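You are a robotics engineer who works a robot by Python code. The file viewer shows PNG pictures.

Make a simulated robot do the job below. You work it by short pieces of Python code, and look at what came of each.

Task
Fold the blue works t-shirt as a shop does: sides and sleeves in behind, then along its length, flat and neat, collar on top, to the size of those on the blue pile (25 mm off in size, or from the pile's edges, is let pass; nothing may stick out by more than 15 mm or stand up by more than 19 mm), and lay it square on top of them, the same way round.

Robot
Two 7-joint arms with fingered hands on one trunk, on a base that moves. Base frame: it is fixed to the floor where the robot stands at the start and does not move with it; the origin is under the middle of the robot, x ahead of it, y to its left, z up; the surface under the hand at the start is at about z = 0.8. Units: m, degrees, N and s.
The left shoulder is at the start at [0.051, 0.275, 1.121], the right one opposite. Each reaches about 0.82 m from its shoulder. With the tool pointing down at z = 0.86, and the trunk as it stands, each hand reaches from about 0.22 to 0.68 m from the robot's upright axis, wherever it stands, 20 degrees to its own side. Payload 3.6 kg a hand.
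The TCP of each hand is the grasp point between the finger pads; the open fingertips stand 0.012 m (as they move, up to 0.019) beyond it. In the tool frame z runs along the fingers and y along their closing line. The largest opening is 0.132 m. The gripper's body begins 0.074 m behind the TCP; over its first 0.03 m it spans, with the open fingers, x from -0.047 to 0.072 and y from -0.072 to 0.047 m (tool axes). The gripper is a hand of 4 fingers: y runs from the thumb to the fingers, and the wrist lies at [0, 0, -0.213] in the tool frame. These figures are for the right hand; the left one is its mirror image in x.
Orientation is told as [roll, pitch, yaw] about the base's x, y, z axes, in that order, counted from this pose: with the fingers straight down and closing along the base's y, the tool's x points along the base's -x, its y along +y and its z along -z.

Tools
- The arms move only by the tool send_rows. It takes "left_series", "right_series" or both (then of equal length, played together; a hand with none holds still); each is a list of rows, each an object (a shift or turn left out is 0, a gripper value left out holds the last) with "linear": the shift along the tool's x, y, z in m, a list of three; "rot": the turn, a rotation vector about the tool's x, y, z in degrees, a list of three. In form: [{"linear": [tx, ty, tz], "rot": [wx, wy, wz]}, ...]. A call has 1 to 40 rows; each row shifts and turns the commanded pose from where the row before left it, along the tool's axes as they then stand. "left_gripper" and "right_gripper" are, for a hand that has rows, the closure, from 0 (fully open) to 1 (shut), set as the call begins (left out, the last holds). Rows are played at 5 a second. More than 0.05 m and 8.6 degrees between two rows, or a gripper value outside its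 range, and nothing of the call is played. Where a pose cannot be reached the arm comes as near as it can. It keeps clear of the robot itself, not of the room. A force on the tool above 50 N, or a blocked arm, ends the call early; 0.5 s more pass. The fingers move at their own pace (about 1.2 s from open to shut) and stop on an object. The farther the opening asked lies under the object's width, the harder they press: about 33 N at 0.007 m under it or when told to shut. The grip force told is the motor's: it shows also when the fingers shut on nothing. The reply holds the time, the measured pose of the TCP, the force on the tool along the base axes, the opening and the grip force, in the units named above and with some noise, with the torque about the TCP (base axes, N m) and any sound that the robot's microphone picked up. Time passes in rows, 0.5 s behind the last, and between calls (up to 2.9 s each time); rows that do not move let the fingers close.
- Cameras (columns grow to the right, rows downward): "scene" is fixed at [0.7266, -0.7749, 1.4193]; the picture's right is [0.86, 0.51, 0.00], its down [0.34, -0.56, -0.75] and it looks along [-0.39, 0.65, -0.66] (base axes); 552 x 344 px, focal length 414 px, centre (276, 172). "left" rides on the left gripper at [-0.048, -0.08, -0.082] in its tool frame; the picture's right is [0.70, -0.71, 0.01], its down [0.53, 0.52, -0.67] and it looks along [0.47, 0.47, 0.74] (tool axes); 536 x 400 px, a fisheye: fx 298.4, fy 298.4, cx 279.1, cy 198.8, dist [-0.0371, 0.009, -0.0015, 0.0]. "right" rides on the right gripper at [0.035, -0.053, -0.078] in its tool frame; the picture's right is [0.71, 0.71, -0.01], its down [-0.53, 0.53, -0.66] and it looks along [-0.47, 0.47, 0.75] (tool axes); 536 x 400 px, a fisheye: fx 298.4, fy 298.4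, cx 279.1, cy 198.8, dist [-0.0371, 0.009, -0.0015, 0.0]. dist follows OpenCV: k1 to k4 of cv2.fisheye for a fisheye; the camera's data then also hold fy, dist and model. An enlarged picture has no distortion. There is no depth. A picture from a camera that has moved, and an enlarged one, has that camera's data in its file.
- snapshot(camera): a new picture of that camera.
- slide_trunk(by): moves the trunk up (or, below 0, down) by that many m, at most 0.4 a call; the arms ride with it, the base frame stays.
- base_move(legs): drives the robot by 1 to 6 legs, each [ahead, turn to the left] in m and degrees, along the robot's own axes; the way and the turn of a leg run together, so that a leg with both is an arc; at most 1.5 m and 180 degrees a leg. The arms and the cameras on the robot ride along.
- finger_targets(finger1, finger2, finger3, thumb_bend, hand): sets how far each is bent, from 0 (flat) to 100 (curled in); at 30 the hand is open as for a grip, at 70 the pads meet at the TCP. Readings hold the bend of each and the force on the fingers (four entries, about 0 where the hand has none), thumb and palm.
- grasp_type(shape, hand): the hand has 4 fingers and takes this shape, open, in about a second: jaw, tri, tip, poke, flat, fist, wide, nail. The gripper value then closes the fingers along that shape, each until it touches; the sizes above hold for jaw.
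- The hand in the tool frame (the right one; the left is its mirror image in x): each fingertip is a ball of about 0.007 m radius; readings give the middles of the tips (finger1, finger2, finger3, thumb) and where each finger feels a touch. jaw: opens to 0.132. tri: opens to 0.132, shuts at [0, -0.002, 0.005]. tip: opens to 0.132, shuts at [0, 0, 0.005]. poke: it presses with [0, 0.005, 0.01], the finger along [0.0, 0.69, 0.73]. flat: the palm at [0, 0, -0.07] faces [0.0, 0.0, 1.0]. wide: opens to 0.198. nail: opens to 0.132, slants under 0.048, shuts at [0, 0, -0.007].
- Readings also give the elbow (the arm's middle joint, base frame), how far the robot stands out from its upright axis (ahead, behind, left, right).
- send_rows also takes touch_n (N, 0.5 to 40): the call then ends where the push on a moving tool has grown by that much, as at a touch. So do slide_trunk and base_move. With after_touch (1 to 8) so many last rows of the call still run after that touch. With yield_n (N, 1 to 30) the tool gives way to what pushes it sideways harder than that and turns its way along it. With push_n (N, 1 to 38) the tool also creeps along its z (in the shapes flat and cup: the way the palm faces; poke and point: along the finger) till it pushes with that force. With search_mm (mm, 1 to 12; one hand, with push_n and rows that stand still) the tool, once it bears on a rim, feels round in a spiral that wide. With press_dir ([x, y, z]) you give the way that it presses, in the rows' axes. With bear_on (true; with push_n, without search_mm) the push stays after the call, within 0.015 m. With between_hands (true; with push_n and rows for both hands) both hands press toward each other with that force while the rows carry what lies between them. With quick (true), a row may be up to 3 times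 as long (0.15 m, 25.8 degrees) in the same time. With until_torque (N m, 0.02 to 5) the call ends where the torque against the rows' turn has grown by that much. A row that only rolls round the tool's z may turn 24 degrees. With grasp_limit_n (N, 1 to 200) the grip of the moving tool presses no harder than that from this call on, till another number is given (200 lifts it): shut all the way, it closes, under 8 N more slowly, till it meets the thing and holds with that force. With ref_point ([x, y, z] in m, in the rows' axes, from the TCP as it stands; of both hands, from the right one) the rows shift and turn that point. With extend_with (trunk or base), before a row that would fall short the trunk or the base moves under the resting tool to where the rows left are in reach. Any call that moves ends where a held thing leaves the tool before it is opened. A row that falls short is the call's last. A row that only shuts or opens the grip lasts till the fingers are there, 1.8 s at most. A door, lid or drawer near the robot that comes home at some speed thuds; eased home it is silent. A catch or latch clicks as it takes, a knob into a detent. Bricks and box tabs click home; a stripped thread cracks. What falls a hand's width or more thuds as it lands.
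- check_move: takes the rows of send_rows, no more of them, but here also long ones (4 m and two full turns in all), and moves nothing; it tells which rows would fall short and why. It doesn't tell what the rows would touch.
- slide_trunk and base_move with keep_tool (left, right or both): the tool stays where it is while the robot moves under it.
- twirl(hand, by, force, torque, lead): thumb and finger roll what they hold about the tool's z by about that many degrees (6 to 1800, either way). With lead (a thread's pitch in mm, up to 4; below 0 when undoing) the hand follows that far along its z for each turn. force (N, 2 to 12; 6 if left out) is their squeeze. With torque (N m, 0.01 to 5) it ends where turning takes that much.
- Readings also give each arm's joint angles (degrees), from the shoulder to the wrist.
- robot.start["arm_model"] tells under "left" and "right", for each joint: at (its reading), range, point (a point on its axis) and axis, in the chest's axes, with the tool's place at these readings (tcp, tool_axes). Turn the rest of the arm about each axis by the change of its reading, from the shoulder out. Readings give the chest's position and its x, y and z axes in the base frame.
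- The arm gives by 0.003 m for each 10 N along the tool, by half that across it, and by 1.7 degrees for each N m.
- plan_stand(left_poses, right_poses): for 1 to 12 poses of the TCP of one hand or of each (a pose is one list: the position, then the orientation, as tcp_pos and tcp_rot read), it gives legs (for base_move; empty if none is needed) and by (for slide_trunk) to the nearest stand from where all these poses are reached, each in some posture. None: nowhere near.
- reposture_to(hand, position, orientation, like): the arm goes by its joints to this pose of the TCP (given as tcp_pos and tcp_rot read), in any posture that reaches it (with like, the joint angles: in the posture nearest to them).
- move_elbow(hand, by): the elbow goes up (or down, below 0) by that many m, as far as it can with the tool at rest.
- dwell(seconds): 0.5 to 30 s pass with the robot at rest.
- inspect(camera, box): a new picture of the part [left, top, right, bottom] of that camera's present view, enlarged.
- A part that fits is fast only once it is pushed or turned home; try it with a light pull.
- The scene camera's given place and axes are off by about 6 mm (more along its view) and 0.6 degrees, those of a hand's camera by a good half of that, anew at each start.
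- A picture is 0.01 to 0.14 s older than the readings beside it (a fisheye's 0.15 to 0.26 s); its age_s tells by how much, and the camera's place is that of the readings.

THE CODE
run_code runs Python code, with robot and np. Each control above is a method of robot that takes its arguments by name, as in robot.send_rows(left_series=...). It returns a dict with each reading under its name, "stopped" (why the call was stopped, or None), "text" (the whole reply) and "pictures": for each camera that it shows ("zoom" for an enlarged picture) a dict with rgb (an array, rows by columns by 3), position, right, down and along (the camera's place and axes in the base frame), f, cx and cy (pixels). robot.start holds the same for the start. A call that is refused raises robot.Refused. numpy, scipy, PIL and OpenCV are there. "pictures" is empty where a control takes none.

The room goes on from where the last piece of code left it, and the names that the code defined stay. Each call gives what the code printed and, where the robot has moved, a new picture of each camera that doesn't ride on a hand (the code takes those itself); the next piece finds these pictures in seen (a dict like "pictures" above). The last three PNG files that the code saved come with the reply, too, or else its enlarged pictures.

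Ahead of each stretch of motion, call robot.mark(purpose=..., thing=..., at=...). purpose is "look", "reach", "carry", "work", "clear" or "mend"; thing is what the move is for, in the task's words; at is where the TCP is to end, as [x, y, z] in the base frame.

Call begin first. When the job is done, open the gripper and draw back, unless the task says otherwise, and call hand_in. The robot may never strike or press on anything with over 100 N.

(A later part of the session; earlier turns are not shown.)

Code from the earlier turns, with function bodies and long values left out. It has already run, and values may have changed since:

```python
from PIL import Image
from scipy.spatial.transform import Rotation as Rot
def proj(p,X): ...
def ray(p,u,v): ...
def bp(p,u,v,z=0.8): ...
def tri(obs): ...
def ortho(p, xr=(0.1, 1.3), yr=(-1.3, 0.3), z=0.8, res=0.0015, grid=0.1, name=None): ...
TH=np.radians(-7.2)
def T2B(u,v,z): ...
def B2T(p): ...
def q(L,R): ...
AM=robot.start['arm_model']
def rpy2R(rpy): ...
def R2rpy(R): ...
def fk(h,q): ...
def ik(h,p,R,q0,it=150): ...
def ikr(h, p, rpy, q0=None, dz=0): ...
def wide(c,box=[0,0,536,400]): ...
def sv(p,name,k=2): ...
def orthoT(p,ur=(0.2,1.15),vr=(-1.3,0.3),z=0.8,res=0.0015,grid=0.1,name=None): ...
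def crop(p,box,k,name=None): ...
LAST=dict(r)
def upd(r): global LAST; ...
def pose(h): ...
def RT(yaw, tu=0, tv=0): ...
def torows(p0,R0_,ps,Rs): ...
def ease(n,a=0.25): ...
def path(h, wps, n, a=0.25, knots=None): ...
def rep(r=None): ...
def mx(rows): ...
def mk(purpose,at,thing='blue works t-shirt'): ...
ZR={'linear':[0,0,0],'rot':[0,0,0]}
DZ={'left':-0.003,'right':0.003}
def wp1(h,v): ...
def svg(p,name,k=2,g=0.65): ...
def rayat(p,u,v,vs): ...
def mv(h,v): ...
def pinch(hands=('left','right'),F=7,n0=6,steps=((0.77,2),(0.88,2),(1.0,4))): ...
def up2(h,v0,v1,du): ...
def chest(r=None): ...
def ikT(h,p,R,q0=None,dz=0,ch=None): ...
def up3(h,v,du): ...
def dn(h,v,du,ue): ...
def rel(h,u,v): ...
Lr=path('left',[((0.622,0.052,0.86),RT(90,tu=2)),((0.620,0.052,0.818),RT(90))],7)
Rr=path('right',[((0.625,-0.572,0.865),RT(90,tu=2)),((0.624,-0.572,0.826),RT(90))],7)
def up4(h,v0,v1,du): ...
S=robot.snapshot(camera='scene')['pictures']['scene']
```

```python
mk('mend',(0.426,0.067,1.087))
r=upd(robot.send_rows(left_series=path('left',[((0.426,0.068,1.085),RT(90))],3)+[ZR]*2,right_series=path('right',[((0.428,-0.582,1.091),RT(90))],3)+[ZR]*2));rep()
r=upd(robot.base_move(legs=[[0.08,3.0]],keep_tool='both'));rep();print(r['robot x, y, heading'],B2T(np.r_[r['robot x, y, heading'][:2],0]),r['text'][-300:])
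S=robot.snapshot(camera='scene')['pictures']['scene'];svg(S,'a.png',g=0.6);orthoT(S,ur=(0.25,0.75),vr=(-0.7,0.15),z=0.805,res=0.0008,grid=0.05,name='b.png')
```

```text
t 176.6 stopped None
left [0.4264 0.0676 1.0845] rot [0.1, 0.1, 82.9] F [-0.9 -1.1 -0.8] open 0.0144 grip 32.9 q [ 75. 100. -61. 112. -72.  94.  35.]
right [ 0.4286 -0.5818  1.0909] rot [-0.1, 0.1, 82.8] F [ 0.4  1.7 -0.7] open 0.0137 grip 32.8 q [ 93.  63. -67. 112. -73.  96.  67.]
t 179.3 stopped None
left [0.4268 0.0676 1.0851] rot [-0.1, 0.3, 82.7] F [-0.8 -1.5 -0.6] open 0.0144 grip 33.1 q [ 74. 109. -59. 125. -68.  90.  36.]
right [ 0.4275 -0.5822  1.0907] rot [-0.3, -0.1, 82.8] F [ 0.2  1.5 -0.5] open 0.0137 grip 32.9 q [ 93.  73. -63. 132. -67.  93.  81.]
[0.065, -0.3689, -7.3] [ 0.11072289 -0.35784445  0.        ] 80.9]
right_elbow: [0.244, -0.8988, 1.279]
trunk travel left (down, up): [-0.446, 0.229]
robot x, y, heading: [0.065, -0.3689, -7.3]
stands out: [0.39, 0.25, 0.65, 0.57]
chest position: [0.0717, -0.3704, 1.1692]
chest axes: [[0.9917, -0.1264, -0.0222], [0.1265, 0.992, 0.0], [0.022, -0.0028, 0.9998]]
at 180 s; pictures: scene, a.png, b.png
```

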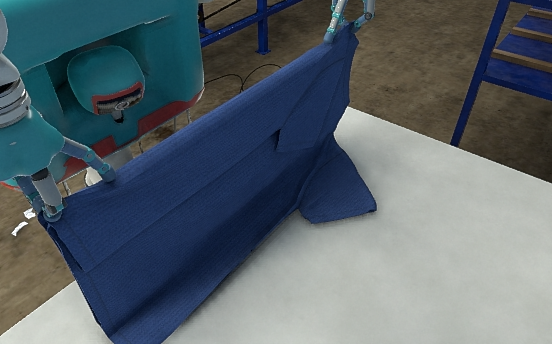

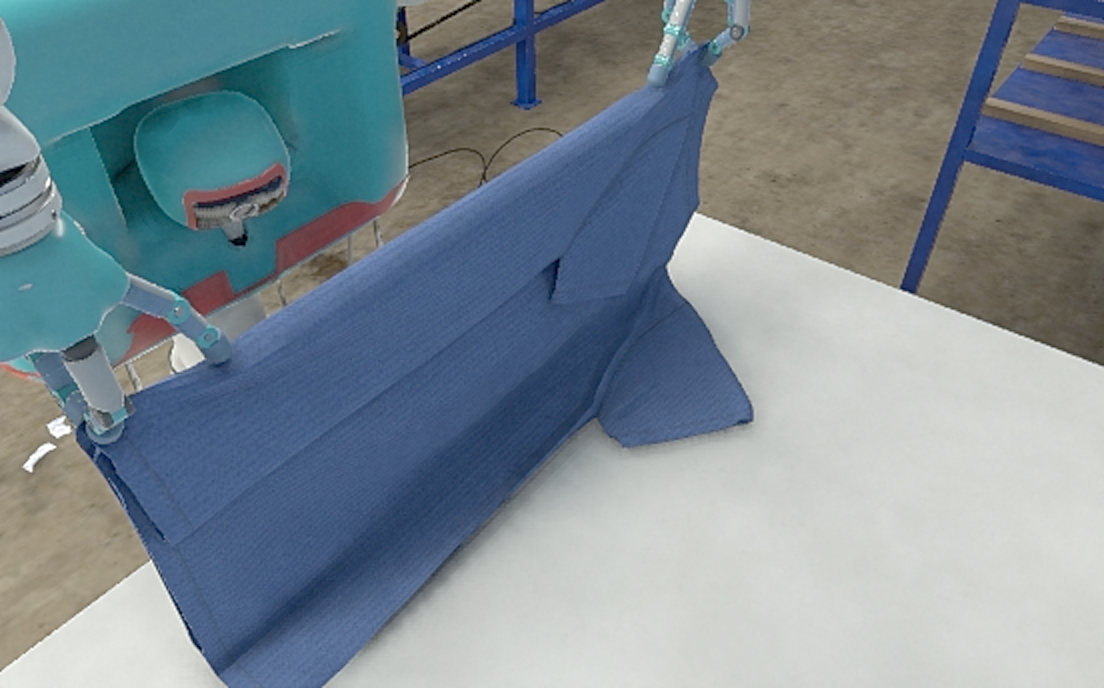

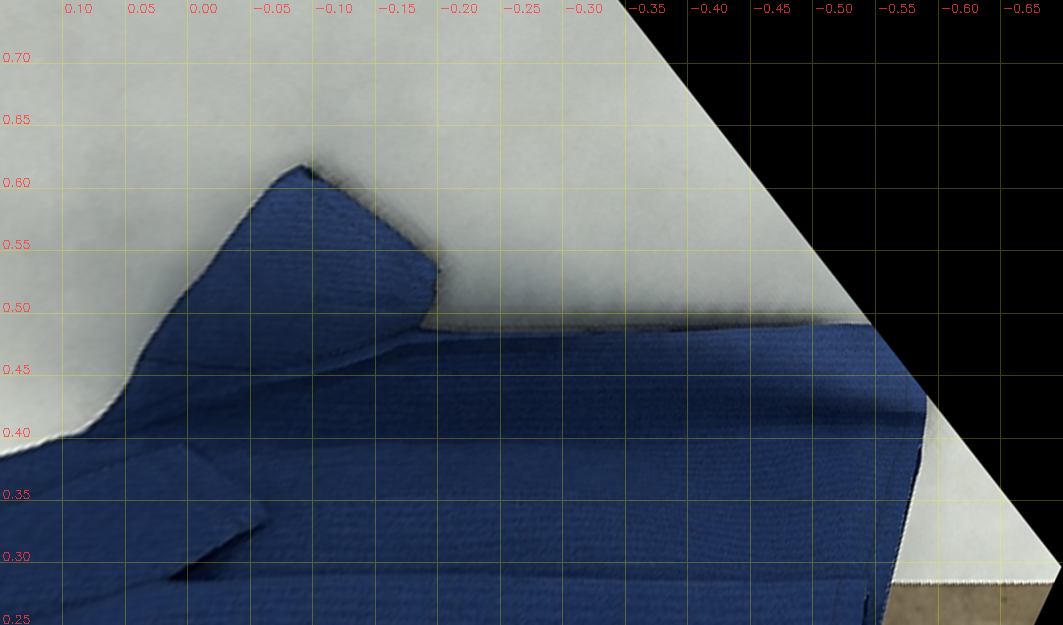

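```python
mk('work',(0.665,0.072,0.827))
def dn(h,v,du): return path(h,[((0.445+du,v,1.062+DZ[h]),RT(90)),((0.535+du,v,0.965+DZ[h]),RT(90)),((0.615+du,v,0.882+DZ[h]),RT(90))],19,a=0.2)
r=upd(robot.send_rows(left_series=dn('left',0.072,0),right_series=dn('right',-0.582,0.001)));rep()
S=robot.snapshot(camera='scene')['pictures']['scene'];svg(S,'a.png',g=0.6);orthoT(S,ur=(0.25,0.75),vr=(-0.7,0.15),z=0.815,res=0.0008,grid=0.05,name='b.png')
```

```text
t 184.3 stopped None
left [0.6163 0.0717 0.8779] rot [0.1, 0.1, 82.7] F [-1.1 -1.8 -0.4] open 0.0144 grip 33.3 q [ 64.  70. -72.  82. -90.  76.  25.]
right [ 0.6166 -0.5824  0.884 ] rot [0.1, 0.1, 82.9] F [ 0.3  2.1 -0.3] open 0.0133 grip 33.0 q [ 74.  50. -77.  89. -94.  79.  54.]
at 184 s; pictures: scene, a.png, b.png
```

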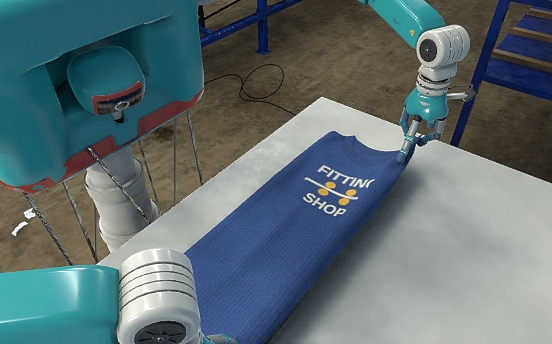

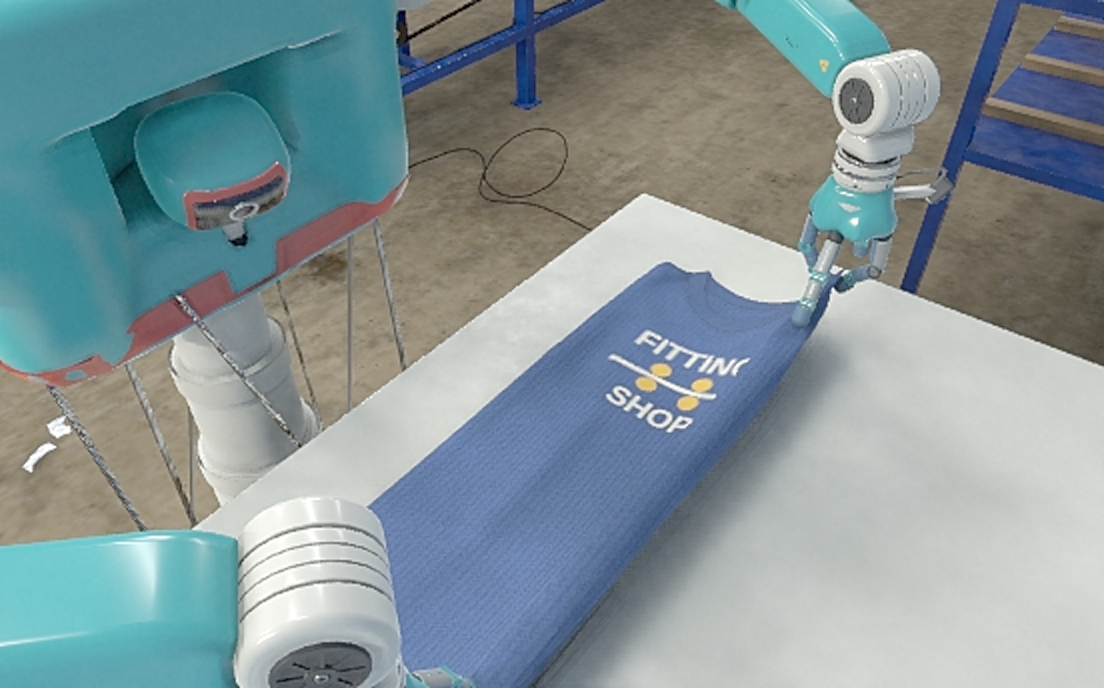

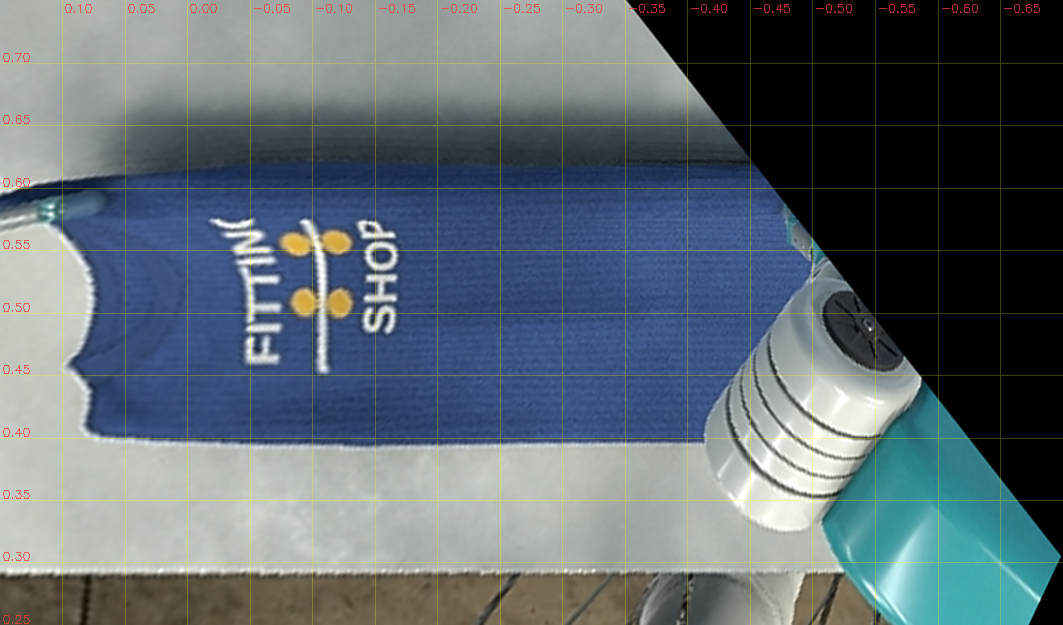

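```python
r=upd(robot.send_rows(left_series=path('left',[((0.64,0.069,0.842),RT(90)),((0.657,0.062,0.821),RT(90,tu=2))],7),right_series=path('right',[((0.64,-0.581,0.848),RT(90)),((0.657,-0.578,0.828),RT(90,tu=2))],7)));rep()
mk('work',(0.69,0.06,0.82))
def rel(h,u,v): return path(h,[((u+0.036,v,0.830+DZ[h]),RT(90,tu=9))],4,a=0.12)
r=upd(robot.send_rows(left_series=rel('left',0.657,0.060),right_series=rel('right',0.657,-0.576),left_gripper=0.72,right_gripper=0.72));rep()
r=upd(robot.send_rows(left_series=[ZR]*6,right_series=[ZR]*6,push_n=4));rep()
svg(wide('left',[120,60,420,330]),'a.png');svg(wide('right',[160,20,440,300]),'b.png')
S=robot.snapshot(camera='scene')['pictures']['scene'];orthoT(S,ur=(0.25,0.75),vr=(-0.7,0.15),z=0.815,res=0.0008,grid=0.05,name='c.png')
```

```text
t 186.3 stopped None
left [0.6568 0.0625 0.8218] rot [-2.1, -0.1, 82.8] F [-1.  -0.4  0. ] open 0.0144 grip 33.0 q [ 62.  59. -73.  67. -93.  70.  21.]
right [ 0.6572 -0.5782  0.8288] rot [-2.1, -0.1, 82.8] F [ 0.1  0.6 -0.1] open 0.0133 grip 32.7 q [ 71.  41. -79.  74. -98.  73.  47.]
t 188.2 stopped None
left [0.6929 0.0602 0.8268] rot [-9.0, 0.0, 82.8] F [-1.1 -0.1 -0.3] open 0.0376 grip 0.1 q [ 63.  57. -72.  64. -96.  65.  20.]
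right [ 0.6929 -0.5757  0.8326] rot [-8.9, 0.1, 82.8] F [ 0.4  0.1 -0.3] open 0.0388 grip 0.0 q [  72.   40.  -79.   70. -102.   69.   47.]
t 190.1 stopped None
left [0.694  0.0601 0.8172] rot [-9.0, 0.0, 82.8] F [-0.8 -0.2  0.4] open 0.0376 grip 0.1 q [ 62.  56. -72.  62. -96.  64.  20.]
right [ 0.6941 -0.5757  0.8228] rot [-8.8, 0.1, 82.9] F [ 0.  -0.1  1.7] open 0.0372 grip 0.1 q [  72.   39.  -79.   68. -103.   68.   46.]
at 190 s; pictures: scene, a.png, b.png, c.png
```

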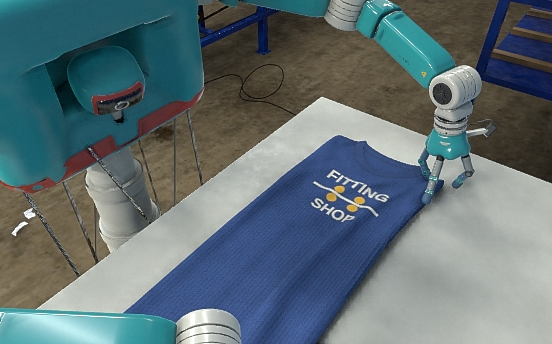

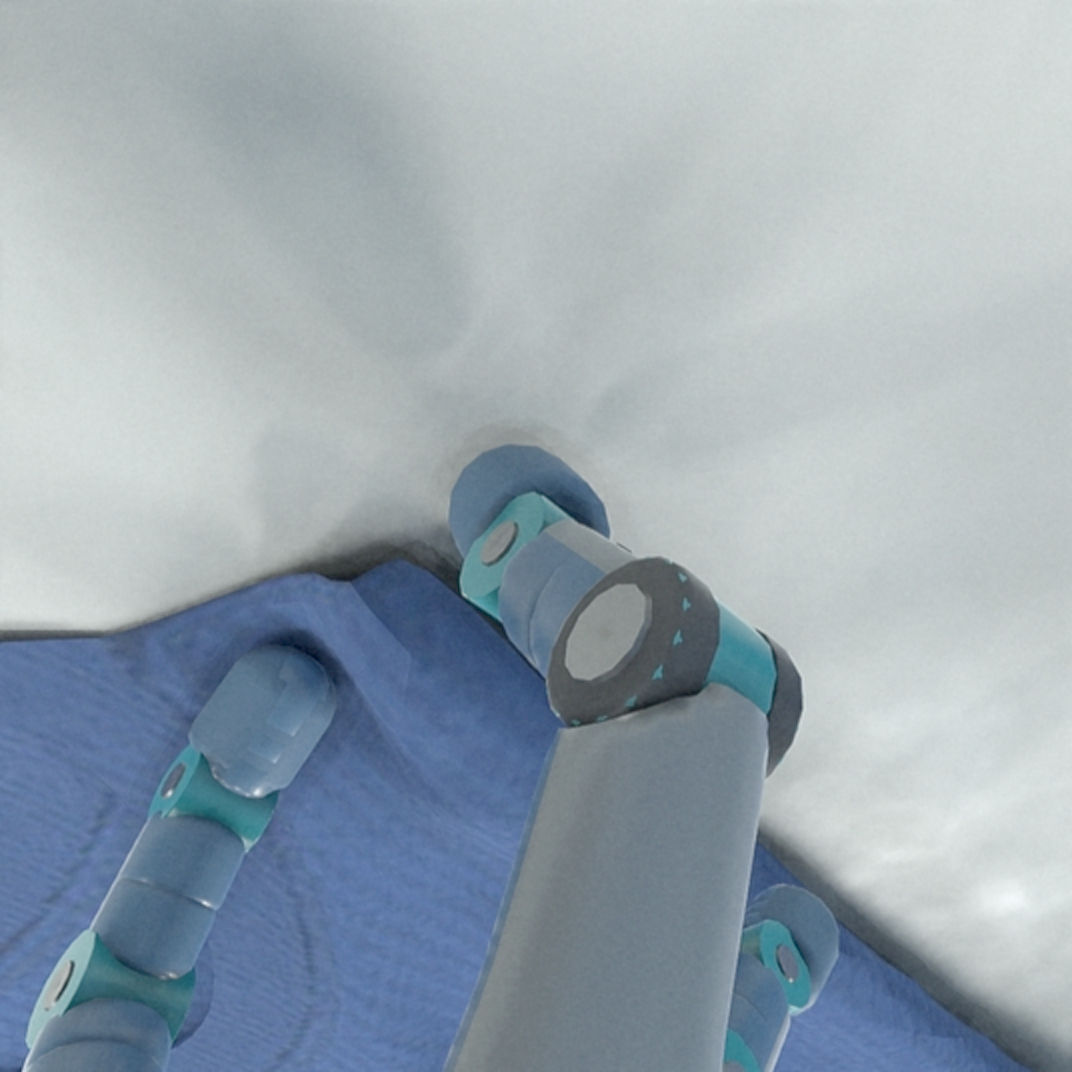

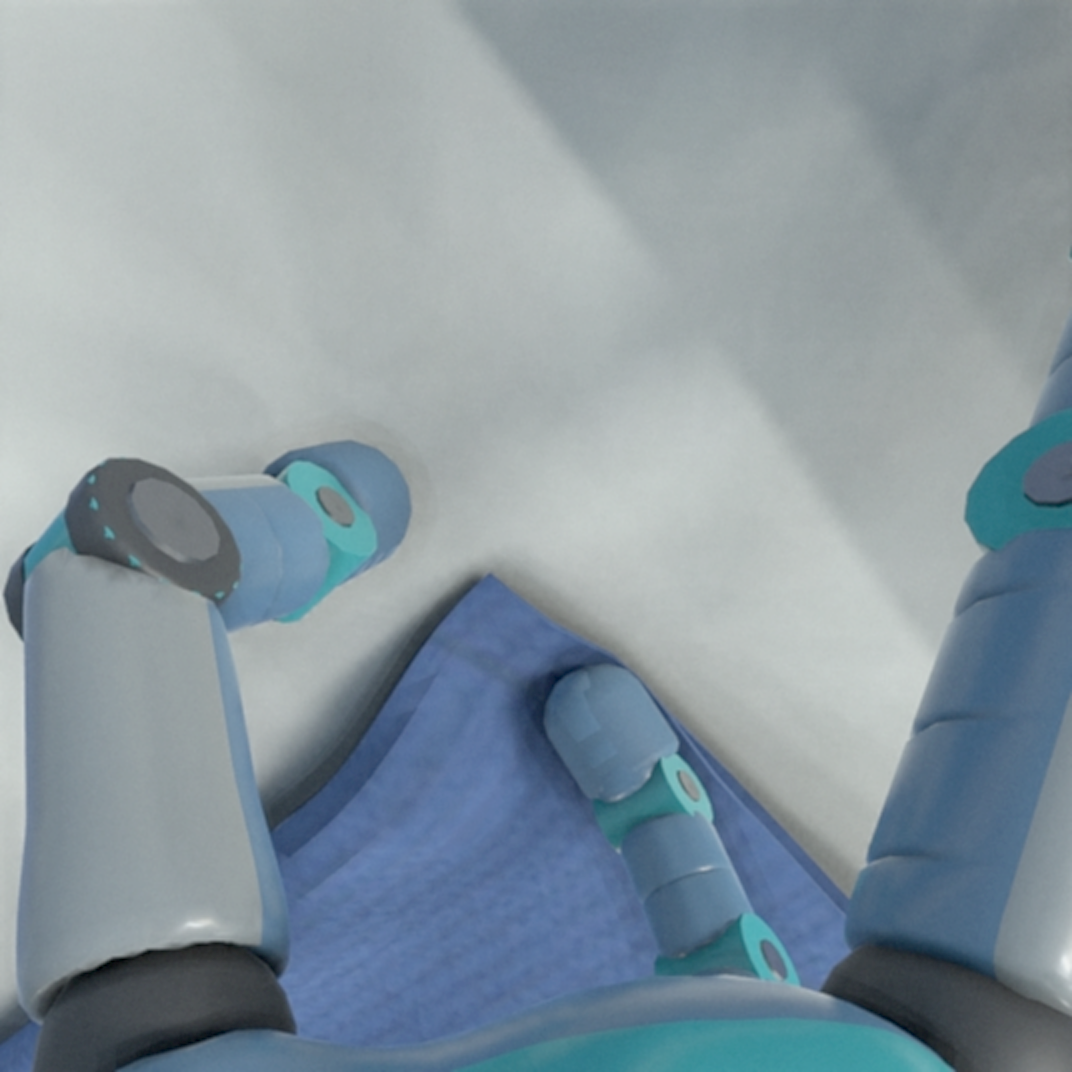

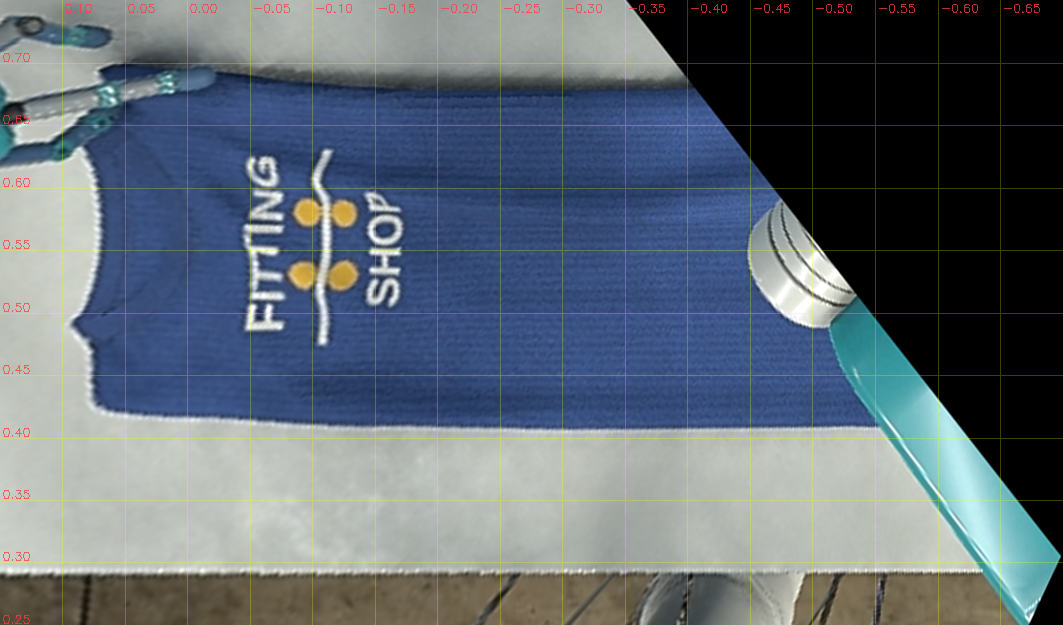

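```python
def chestAt(u,v,hd,zc):
    a=np.radians(hd)+TH;Rz=Rot.from_rotvec([0,0,a]).as_matrix();pit=np.radians(np.interp(zc,[1.098,1.169,1.286,1.4],[2.85,1.27,0.26,0]))
    return T2B(u,v,0)+Rz@np.array([0.007,0,zc]),Rz@Rot.from_rotvec([0,pit,0]).as_matrix()
def wristd(h,p,R,ch):
    C,A=ch;sh=C+A@np.array(AM[h]['point'][1]);return np.linalg.norm(T2B(*p)-R[:,2]*0.213-sh)
ch=chest()
print('now',[round(wristd(h,B2T(pose(h)[0]),pose(h)[1],ch),3) for h in ('left','right')])
print('limit example',round(wristd('right',(0.60,-0.582,0.826),RT(90),chestAt(0.028,-0.353,-3,1.286+0.01)),3))
print('pick L',ikT('left',(0.655,-0.265,0.812),RT(0)));
for y in (0,10,20): print('pick R',y,ikT('right',(0.432,-0.265,0.818),RT(y),q0=[80,40,-70,110,-90,85,160]))
res=[]
for ur in (0.14,0.16):
 for vr in np.arange(-1.0,-0.6,0.02):
  for hd in range(0,50,5):
    ch=chestAt(ur,vr,hd,1.22)
    d=[wristd('right',(0.812,-0.73,0.885),RT(180,tu=4,tv=-15),ch),wristd('left',(0.588,-0.73,0.885),RT(180,tu=4,tv=-15),ch),
       wristd('right',(0.812,-1.07,1.2),RT(180,tu=15,tv=-15),ch),wristd('left',(0.588,-1.07,1.2),RT(180,tu=15,tv=-22),ch),
       wristd('right',(0.812,-0.9,1.02),RT(180,tu=10,tv=-15),ch),wristd('left',(0.588,-0.9,1.02),RT(180,tu=10,tv=-15),ch)]
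    res.append((round(max(d),3),ur,round(vr,2),hd,np.round(d,2)))
res.sort(key=lambda x:x[0]);[print(x) for x in res[:6]];[print(x) for x in [y for y in res if y[1]==0.14][:5]]
```

```text
now [np.float64(0.549), np.float64(0.531)]
limit example 0.608
pick L (array([ 80.,  21., -90.,  58., -88.,  70., -38.]), 0.0, 0.0, array([ 0.46, -0.07,  1.12]))
pick R 0 (array([  51.,   -7.,  -59.,   83., -139.,  106.,  171.]), 0.0, 0.2, array([ 0.37, -0.54,  0.97]))
pick R 10 (array([  64.,   -1.,  -71.,   83., -122.,   94.,  171.]), 0.0, 0.3, array([ 0.41, -0.55,  1.02]))
pick R 20 (array([  75.,    1.,  -82.,   83., -109.,   83.,  167.]), 0.0, 0.0, array([ 0.44, -0.55,  1.08]))
(np.float64(0.622), 0.16, np.float64(-0.92), 40, array([0.62, 0.58, 0.43, 0.62, 0.48, 0.56]))
(np.float64(0.624), 0.16, np.float64(-0.94), 45, array([0.61, 0.6 , 0.42, 0.62, 0.47, 0.57]))
(np.float64(0.626), 0.16, np.float64(-0.96), 45, array([0.63, 0.6 , 0.42, 0.62, 0.48, 0.57]))
(np.float64(0.632), 0.16, np.float64(-0.9), 35, array([0.63, 0.56, 0.45, 0.62, 0.49, 0.55]))
(np.float64(0.632), 0.16, np.float64(-0.9), 40, array([0.61, 0.58, 0.43, 0.63, 0.47, 0.57]))
(np.float64(0.632), 0.16, np.float64(-0.88), 35, array([0.62, 0.56, 0.44, 0.63, 0.48, 0.56]))
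(np.float64(0.639), 0.14, np.float64(-0.96), 45, array([0.64, 0.62, 0.44, 0.63, 0.5 , 0.59]))
(np.float64(0.639), 0.14, np.float64(-0.92), 40, array([0.64, 0.6 , 0.45, 0.64, 0.5 , 0.58]))
(np.float64(0.641), 0.14, np.float64(-0.94), 45, array([0.63, 0.62, 0.44, 0.64, 0.49, 0.59]))
(np.float64(0.646), 0.14, np.float64(-0.9), 35, array([0.65, 0.58, 0.46, 0.64, 0.51, 0.57]))
(np.float64(0.648), 0.14, np.float64(-0.88), 35, array([0.63, 0.58, 0.46, 0.65, 0.5 , 0.58]))
at 190 s; pictures: none, as the robot has not moved
```

```python
res=[]
for ur in (0.14,0.155):
 for zc in (1.2,1.25):
  for vr in np.arange(-1.0,-0.6,0.02):
   for hd in range(0,55,5):
    ch=chestAt(ur,vr,hd,zc)
    d=[wristd('right',(0.812,-0.73,0.885),RT(180,tu=9,tv=-10),ch),wristd('left',(0.588,-0.73,0.885),RT(180,tu=9,tv=-12),ch),
       wristd('right',(0.812,-1.06,1.19),RT(180,tu=5,tv=-10),ch),wristd('left',(0.588,-1.06,1.19),RT(180,tu=22,tv=-30),ch),
       wristd('right',(0.812,-0.9,1.02),RT(180,tu=5,tv=-10),ch),wristd('left',(0.588,-0.9,1.02),RT(180,tu=12,tv=-20),ch)]
    res.append((round(max(d),3),ur,zc,round(vr,2),hd,np.round(d,3)))
res.sort(key=lambda x:x[0])
for ur in (0.14,0.155):
  for zc in (1.2,1.25): [print(x) for x in [y for y in res if y[1]==ur and y[2]==zc][:3]]
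ch=chestAt(0.155,-0.87,40,1.22)
for h,p,R,q0 in [('right',(0.812,-0.73,0.885),RT(180,tu=9,tv=-10),[80,30,-80,50,-90,70,0]),('left',(0.588,-0.73,0.885),RT(180,tu=9,tv=-12),[80,30,-80,50,-90,70,100]),('right',(0.812,-1.06,1.21),RT(180,tu=5,tv=-10),[100,60,-80,80,-70,100,0]),('left',(0.588,-1.06,1.21),RT(180,tu=22,tv=-30),[100,0,-80,50,-70,90,100])]:
    print(h,p,ikT(h,p,R,q0=q0,ch=ch))
```

```text
(np.float64(0.605), 0.14, 1.2, np.float64(-0.92), 40, array([0.605, 0.573, 0.487, 0.604, 0.504, 0.568]))
(np.float64(0.608), 0.14, 1.2, np.float64(-0.94), 45, array([0.595, 0.594, 0.473, 0.608, 0.491, 0.58 ]))
(np.float64(0.609), 0.14, 1.2, np.float64(-0.96), 45, array([0.609, 0.595, 0.477, 0.6  , 0.501, 0.576]))
(np.float64(0.604), 0.14, 1.25, np.float64(-0.9), 40, array([0.604, 0.588, 0.466, 0.604, 0.495, 0.576]))
(np.float64(0.607), 0.14, 1.25, np.float64(-0.94), 45, array([0.607, 0.607, 0.455, 0.599, 0.492, 0.583]))
(np.float64(0.607), 0.14, 1.25, np.float64(-0.92), 45, array([0.594, 0.606, 0.452, 0.607, 0.482, 0.587]))
(np.float64(0.595), 0.155, 1.2, np.float64(-0.94), 45, array([0.585, 0.579, 0.46 , 0.595, 0.478, 0.565]))
(np.float64(0.595), 0.155, 1.2, np.float64(-0.92), 40, array([0.595, 0.559, 0.473, 0.591, 0.491, 0.553]))
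(np.float64(0.599), 0.155, 1.2, np.float64(-0.96), 45, array([0.599, 0.58 , 0.464, 0.587, 0.488, 0.562]))
(np.float64(0.593), 0.155, 1.25, np.float64(-0.9), 40, array([0.593, 0.573, 0.452, 0.591, 0.482, 0.562]))
(np.float64(0.594), 0.155, 1.25, np.float64(-0.92), 45, array([0.583, 0.592, 0.438, 0.594, 0.469, 0.573]))
(np.float64(0.597), 0.155, 1.25, np.float64(-0.94), 45, array([0.597, 0.593, 0.441, 0.585, 0.479, 0.568]))
right (0.812, -0.73, 0.885) (array([ 78.,  37., -92.,  52., -92.,  75., -16.]), 0.0, 0.0, array([ 0.66, -0.93,  1.19]))
left (0.588, -0.73, 0.885) (array([ 86.,  -6., -89.,  51., -85.,  59., 121.]), 0.0, 0.0, array([ 0.31, -0.56,  1.17]))
right (0.812, -1.06, 1.21) (array([107., 100., -91.,  91., -81., 106., -39.]), 0.0, 0.0, array([ 0.6 , -1.23,  1.35]))
left (0.588, -1.06, 1.21) (array([145., -22., -78.,  16., -33.,  62., 119.]), 0.136, 11.2, array([ 0.28, -0.76,  1.37]))
at 190 s; pictures: none, as the robot has not moved
```

```python
def ok(h,p,R,ch,q0):
    C,A=ch;q,e,er=ik(h,A.T@(T2B(*p)-C),A.T@R,q0,it=70)
    rg=np.array(AM[h]['range']);m=np.minimum(q-rg[:,0],rg[:,1]-q)
    return (round(float(m[[0,1,2,4,5,6]].min())) if e<0.002 and er<1 else -round(e*1000+er),round(float(wristd(h,p,R,ch)),3))
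qR=[90,50,-80,60,-80,90,-20];qL=[90,10,-80,60,-70,80,110]
zc=1.25
for vr in (-0.88,-0.92,-0.96):
  for h1 in (-5,5,15,25):
    ch=chestAt(0.15,vr,h1,zc)
    print(vr,h1,'P1',ok('right',(0.812,-1.06,1.20),RT(180,tu=10,tv=0),ch,qR),ok('left',(0.588,-1.06,1.20),RT(180,tu=10,tv=-15),ch,qL),'P2',ok('right',(0.812,-0.89,1.02),RT(180,tu=10,tv=0),ch,qR),ok('left',(0.588,-0.89,1.02),RT(180,tu=5,tv=-10),ch,qL))
  for h2 in (35,42,50):
    ch=chestAt(0.15,vr,h2,zc)
    print('   ',vr,h2,'P2',ok('right',(0.812,-0.89,1.02),RT(180,tu=10,tv=0),ch,qR),ok('left',(0.588,-0.89,1.02),RT(180,tu=10,tv=-10),ch,qL),'P3',ok('right',(0.812,-0.725,0.885),RT(180,tu=9,tv=-8),ch,qR),ok('left',(0.588,-0.725,0.885),RT(180,tu=9,tv=-8),ch,qL))
```

```text
-0.88 -5 P1 (-19, 0.633) (11, 0.532) P2 (-56, 0.665) (-7, 0.429)
-0.88 5 P1 (28, 0.585) (17, 0.569) P2 (-11, 0.618) (5, 0.473)
-0.88 15 P1 (29, 0.538) (3, 0.602) P2 (41, 0.569) (17, 0.514)
-0.88 25 P1 (28, 0.494) (-139, 0.632) P2 (42, 0.52) (18, 0.553)
    -0.88 35 P2 (43, 0.472) (7, 0.57) P3 (35, 0.606) (22, 0.56)
    -0.88 42 P2 (43, 0.441) (-55, 0.592) P3 (44, 0.573) (9, 0.586)
    -0.88 50 P2 (46, 0.408) (-174, 0.614) P3 (45, 0.536) (-168, 0.615)
-0.92 -5 P1 (-26, 0.641) (12, 0.503) P2 (-72, 0.683) (-6, 0.407)
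-0.92 5 P1 (27, 0.593) (16, 0.541) P2 (-28, 0.636) (5, 0.453)
-0.92 15 P1 (29, 0.545) (18, 0.576) P2 (40, 0.588) (17, 0.496)
-0.92 25 P1 (28, 0.5) (-53, 0.608) P2 (42, 0.538) (25, 0.536)
    -0.92 35 P2 (42, 0.49) (14, 0.556) P3 (-26, 0.632) (27, 0.557)
    -0.92 42 P2 (42, 0.457) (4, 0.579) P3 (42, 0.599) (14, 0.584)
    -0.92 50 P2 (44, 0.423) (-106, 0.603) P3 (44, 0.562) (-94, 0.614)
-0.96 -5 P1 (-35, 0.651) (13, 0.476) P2 (-90, 0.702) (-4, 0.389)
-0.96 5 P1 (25, 0.603) (17, 0.516) P2 (-46, 0.656) (7, 0.436)
-0.96 15 P1 (29, 0.556) (23, 0.552) P2 (28, 0.608) (18, 0.481)
-0.96 25 P1 (28, 0.509) (12, 0.585) P2 (41, 0.559) (30, 0.522)
    -0.96 35 P2 (42, 0.51) (21, 0.544) P3 (-53, 0.66) (31, 0.556)
    -0.96 42 P2 (42, 0.477) (11, 0.569) P3 (-21, 0.627) (18, 0.585)
    -0.96 50 P2 (42, 0.441) (-46, 0.594) P3 (42, 0.589) (-84, 0.616)
at 190 s; pictures: none, as the robot has not moved
```

```python
Lr=path('left',[((0.693,0.055,0.85),RT(90,tu=8)),((0.68,-0.08,0.905),RT(50,tu=3)),((0.652,-0.265,0.885),RT(0))],17,knots=[0,0.14,0.52,1],a=0.2)
Rr=path('right',[((0.693,-0.574,0.856),RT(90,tu=8)),((0.56,-0.46,0.915),RT(56,tu=3)),((0.438,-0.265,0.89),RT(15))],17,knots=[0,0.14,0.55,1],a=0.2)
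print(mx(Lr),mx(Rr))
c=robot.check_move(left_series=Lr,right_series=Rr)['text'];print(c)
```

```text
(np.float64(0.034), np.float64(7.8)) (np.float64(0.042), np.float64(6.7))
every row is in reach
left fingertips at the last pose, as now bent (base frame): [[0.709, -0.357, 0.894], [0.617, -0.32, 0.879], [0.521, -0.333, 0.891], [0.611, -0.371, 0.879]]
right fingertips at the last pose, as now bent (base frame): [[0.31, -0.33, 0.896], [0.399, -0.294, 0.884], [0.498, -0.305, 0.899], [0.406, -0.343, 0.884]]
at 190 s; pictures: scene
```

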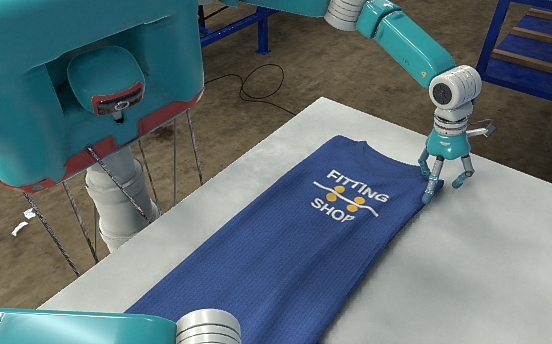

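```python
mk('reach',(0.652,-0.265,0.885))
r=upd(robot.send_rows(left_series=path('left',[((0.692,0.06,0.848),RT(90,tu=8))],2,a=0),right_series=path('right',[((0.692,-0.576,0.854),RT(90,tu=8))],2,a=0)))
Lr=path('left',[((0.68,-0.07,0.905),RT(52,tu=3)),((0.652,-0.265,0.885),RT(0))],16,knots=[0,0.43,1],a=0.2)
Rr=path('right',[((0.57,-0.47,0.915),RT(58,tu=3)),((0.438,-0.265,0.89),RT(15))],16,knots=[0,0.45,1],a=0.2)
r=upd(robot.send_rows(left_series=Lr,right_series=Rr,left_gripper=0.47,right_gripper=0.47));rep()
wl=wide('left');wr=wide('right');svg(wl,'a.png',g=0.7);svg(wr,'b.png',g=0.7)
S=robot.snapshot(camera='scene')['pictures']['scene']
kw=dict(ur=(0.35,0.75),vr=(-0.65,0.15),res=0.0008,grid=0.05)
Image.fromarray((255*(np.vstack([orthoT(wl,z=0.808,**kw),orthoT(wr,z=0.815,**kw)])/255)**0.7).astype(np.uint8)).save('c.png')
```

```text
t 194.6 stopped None
left [ 0.653  -0.2648  0.8853] rot [0.0, 0.3, -7.0] F [-0.6  0.1 -0.1] open 0.0695 grip 0.1 q [ 80.  26. -77.  66. -94.  82. -35.]
right [ 0.4387 -0.2656  0.891 ] rot [0.0, -0.1, 7.8] F [ 0.1 -0.1 -0.2] open 0.0695 grip 0.1 q [  78.    3.  -72.   88. -107.   94.  172.]
at 195 s; pictures: scene, a.png, b.png, c.png
```

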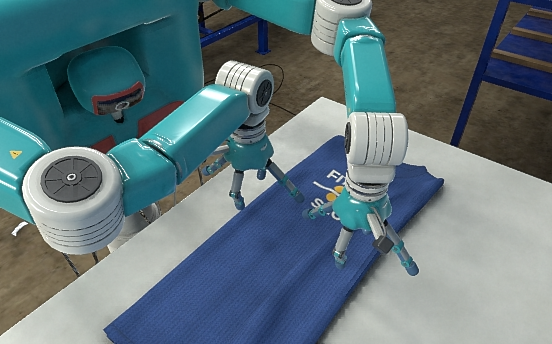

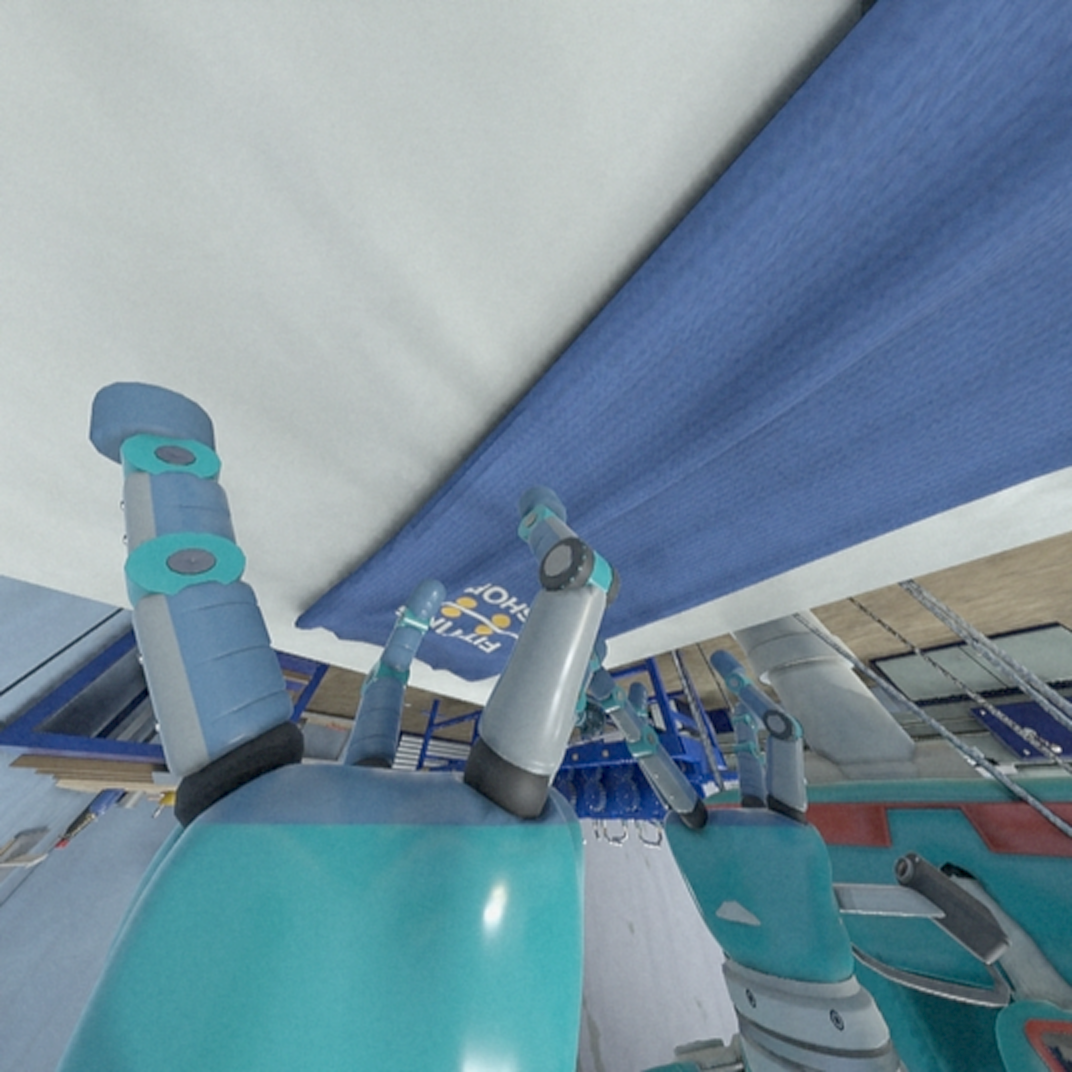

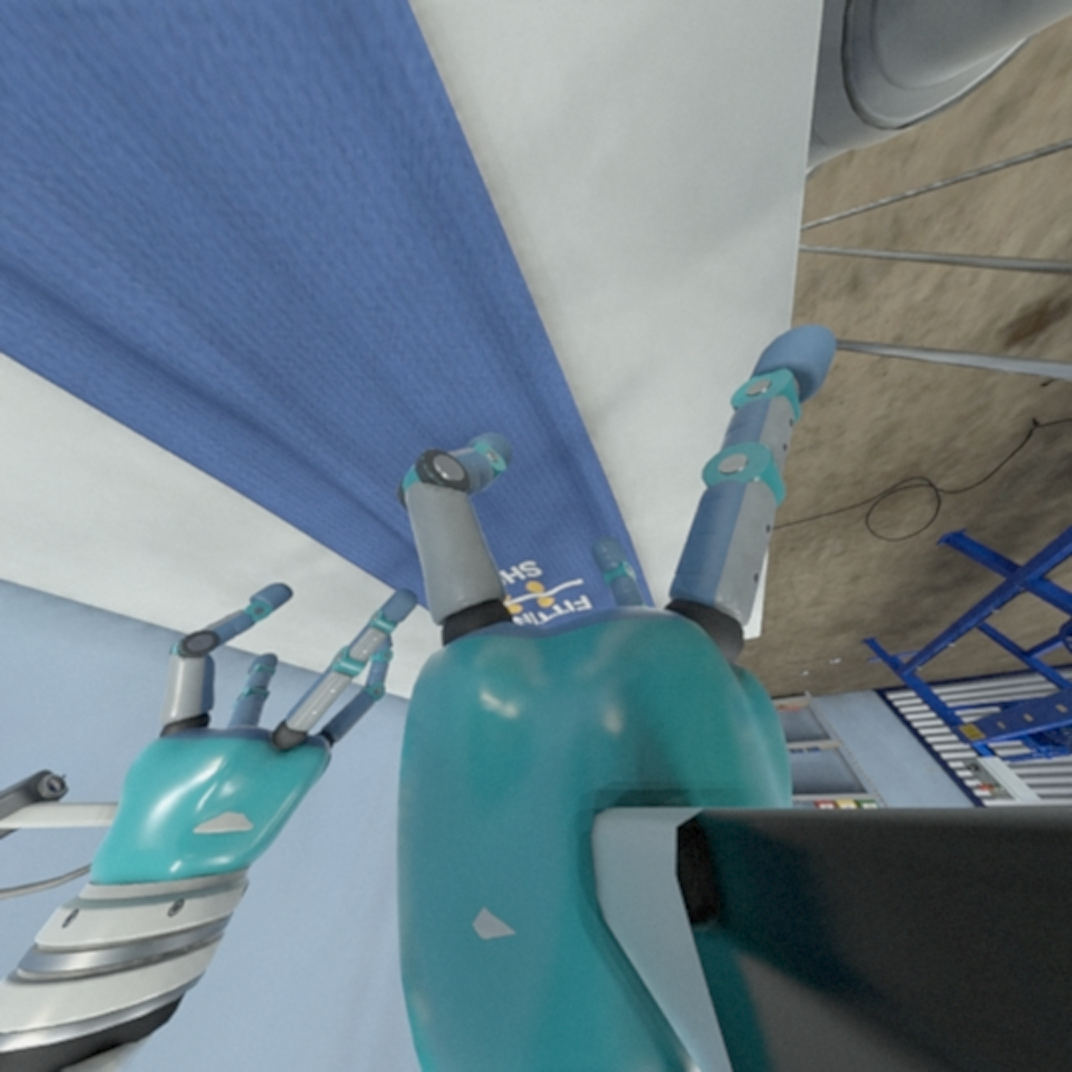

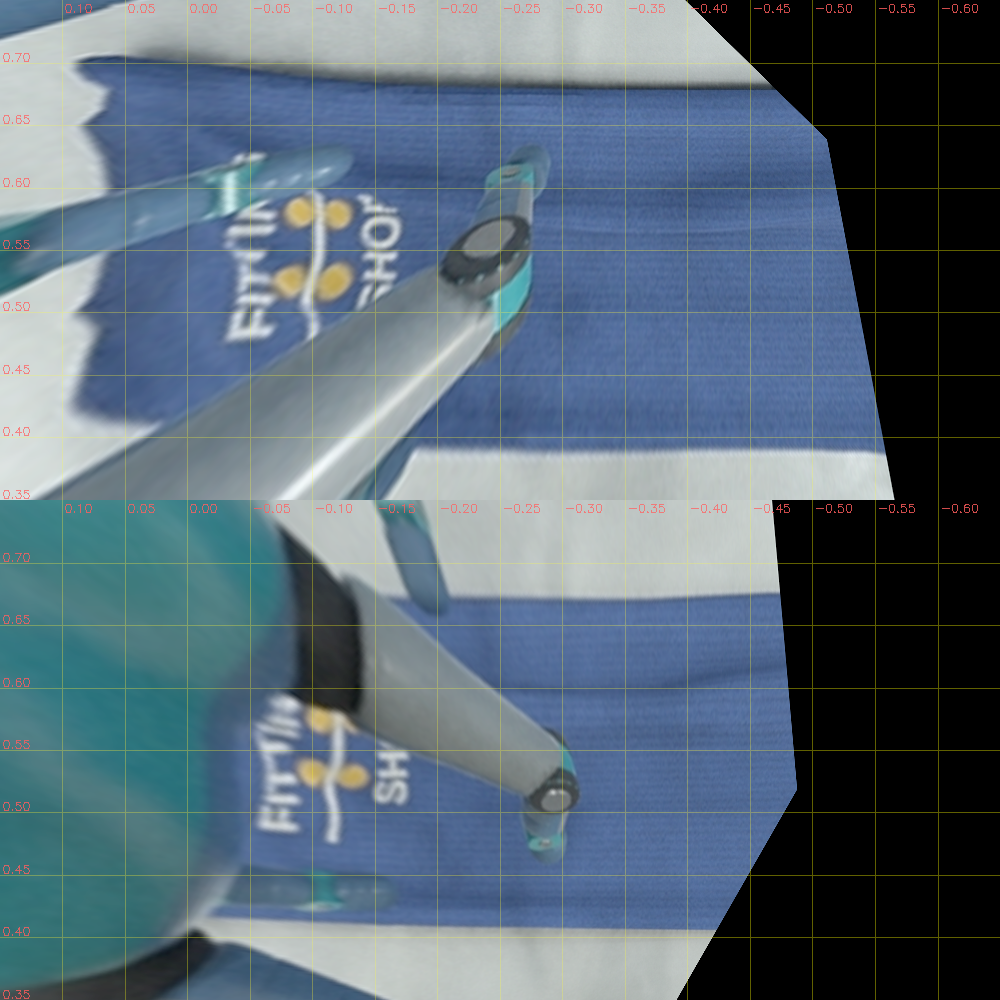

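```python
s1=wide('scene',[320,120,460,207]);svg(s1,'a.png');s2=wide('scene',[90,270,208,344]);svg(s2,'b.png')
orthoT(S,ur=(0.35,0.75),vr=(-0.65,0.15),z=0.806,res=0.0008,grid=0.05,name='c.png')
# offset of the scene frame against the hands, from the fingertips
for h in ('left','right'):
    p,R=pose(h);print(h,[np.round(proj(S,p+R@np.array(t)),1) for t in LAST[h+'_fingertips']])
```

```text
left [array([409.2, 273.2]), array([364.6, 233.3]), array([305.5, 217. ]), array([338.9, 265.6])]
right [array([208., 173.]), array([261.4, 176.7]), array([300.8, 198.9]), array([241.9, 204.9])]
at 195 s; pictures: a.png, b.png, c.png
```

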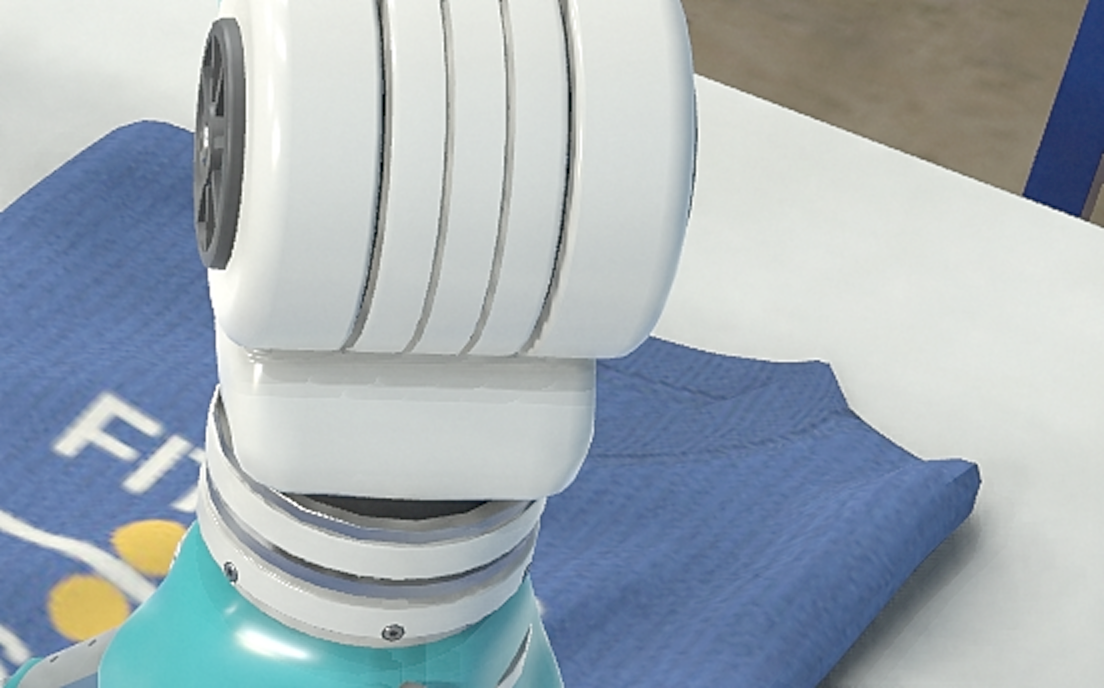

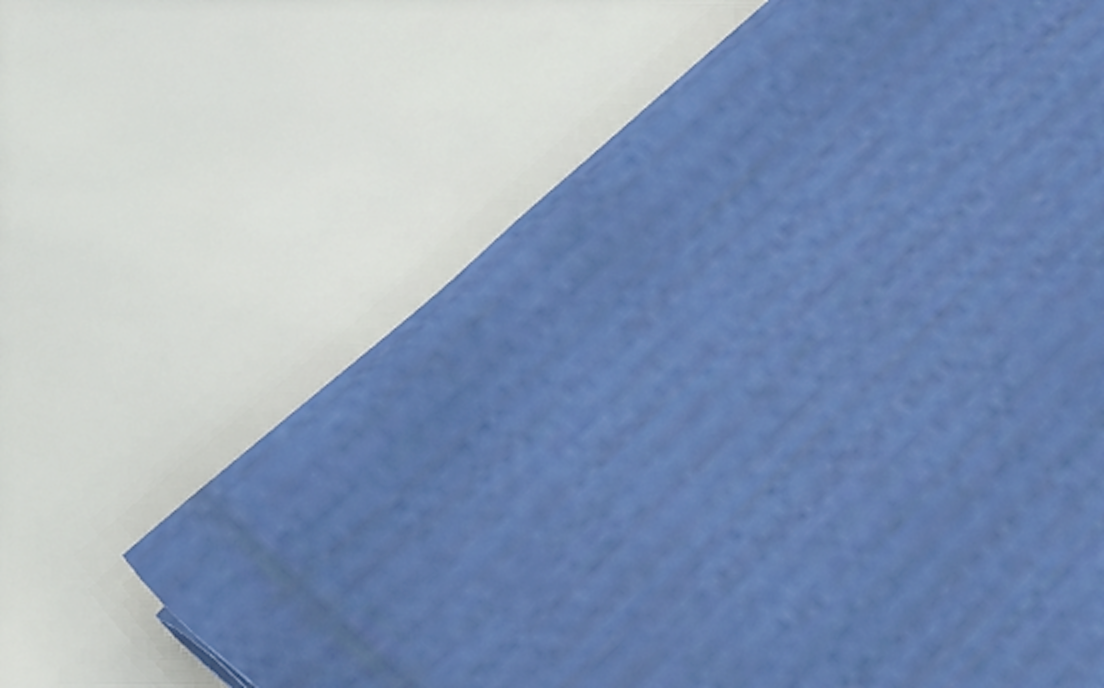

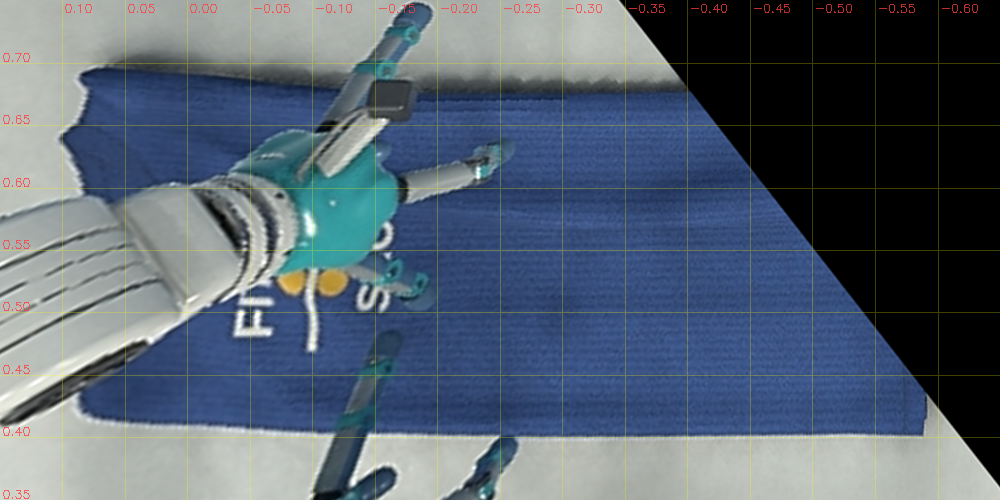

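```python
mk('reach',(0.653,-0.265,0.812))
r=upd(robot.send_rows(left_series=path('left',[((0.653,-0.265,0.822),RT(0))],6),right_series=path('right',[((0.436,-0.265,0.828),RT(17))],6)));rep()
mk('work',(0.653,-0.265,0.812))
pinch(F=9.5,n0=6,steps=((0.58,2),(0.69,2),(0.8,2),(0.9,2),(1.0,4)))
svg(wide('left',[100,0,460,330]),'a.png');svg(wide('right',[120,0,480,330]),'b.png');svg(wide('scene',[180,170,440,332]),'c.png')
```

```text
t 196.2 stopped None
left [ 0.6527 -0.2648  0.8221] rot [0.2, -0.1, -7.4] F [-0.8 -0.2  0.1] open 0.0695 grip 0.0 q [ 76.  22. -79.  61. -98.  76. -37.]
right [ 0.4353 -0.2645  0.8277] rot [-0.1, 0.1, 9.7] F [ 0.1 -0.1  0.1] open 0.0695 grip 0.2 q [  73.    1.  -78.   84. -112.   87.  168.]
t 197.7 stopped None
left [ 0.6531 -0.265   0.8143] rot [0.2, -0.3, -7.3] F [-1.7  0.3 10.3] open 0.0699 grip 0.0 q [ 75.  22. -80.  59. -98.  76. -38.]
right [ 0.4347 -0.264   0.8166] rot [-0.1, -0.1, 9.7] F [ 0.4 -0.3  9.8] open 0.0699 grip 0.0 q [  72.    1.  -79.   82. -113.   86.  168.]
t 205.1 stopped None
left [ 0.6526 -0.2654  0.8111] rot [0.1, -0.2, -7.4] F [-2.5 -0.2 10. ] open 0.0179 grip 33.0 q [ 75.  21. -80.  59. -98.  75. -38.]
right [ 0.4355 -0.2645  0.8142] rot [0.0, -0.2, 9.7] F [ 1.2 -0.2  8.3] open 0.0182 grip 33.1 q [  72.    1.  -79.   82. -113.   86.  168.]
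at 205 s; pictures: scene, a.png, b.png, c.png
```

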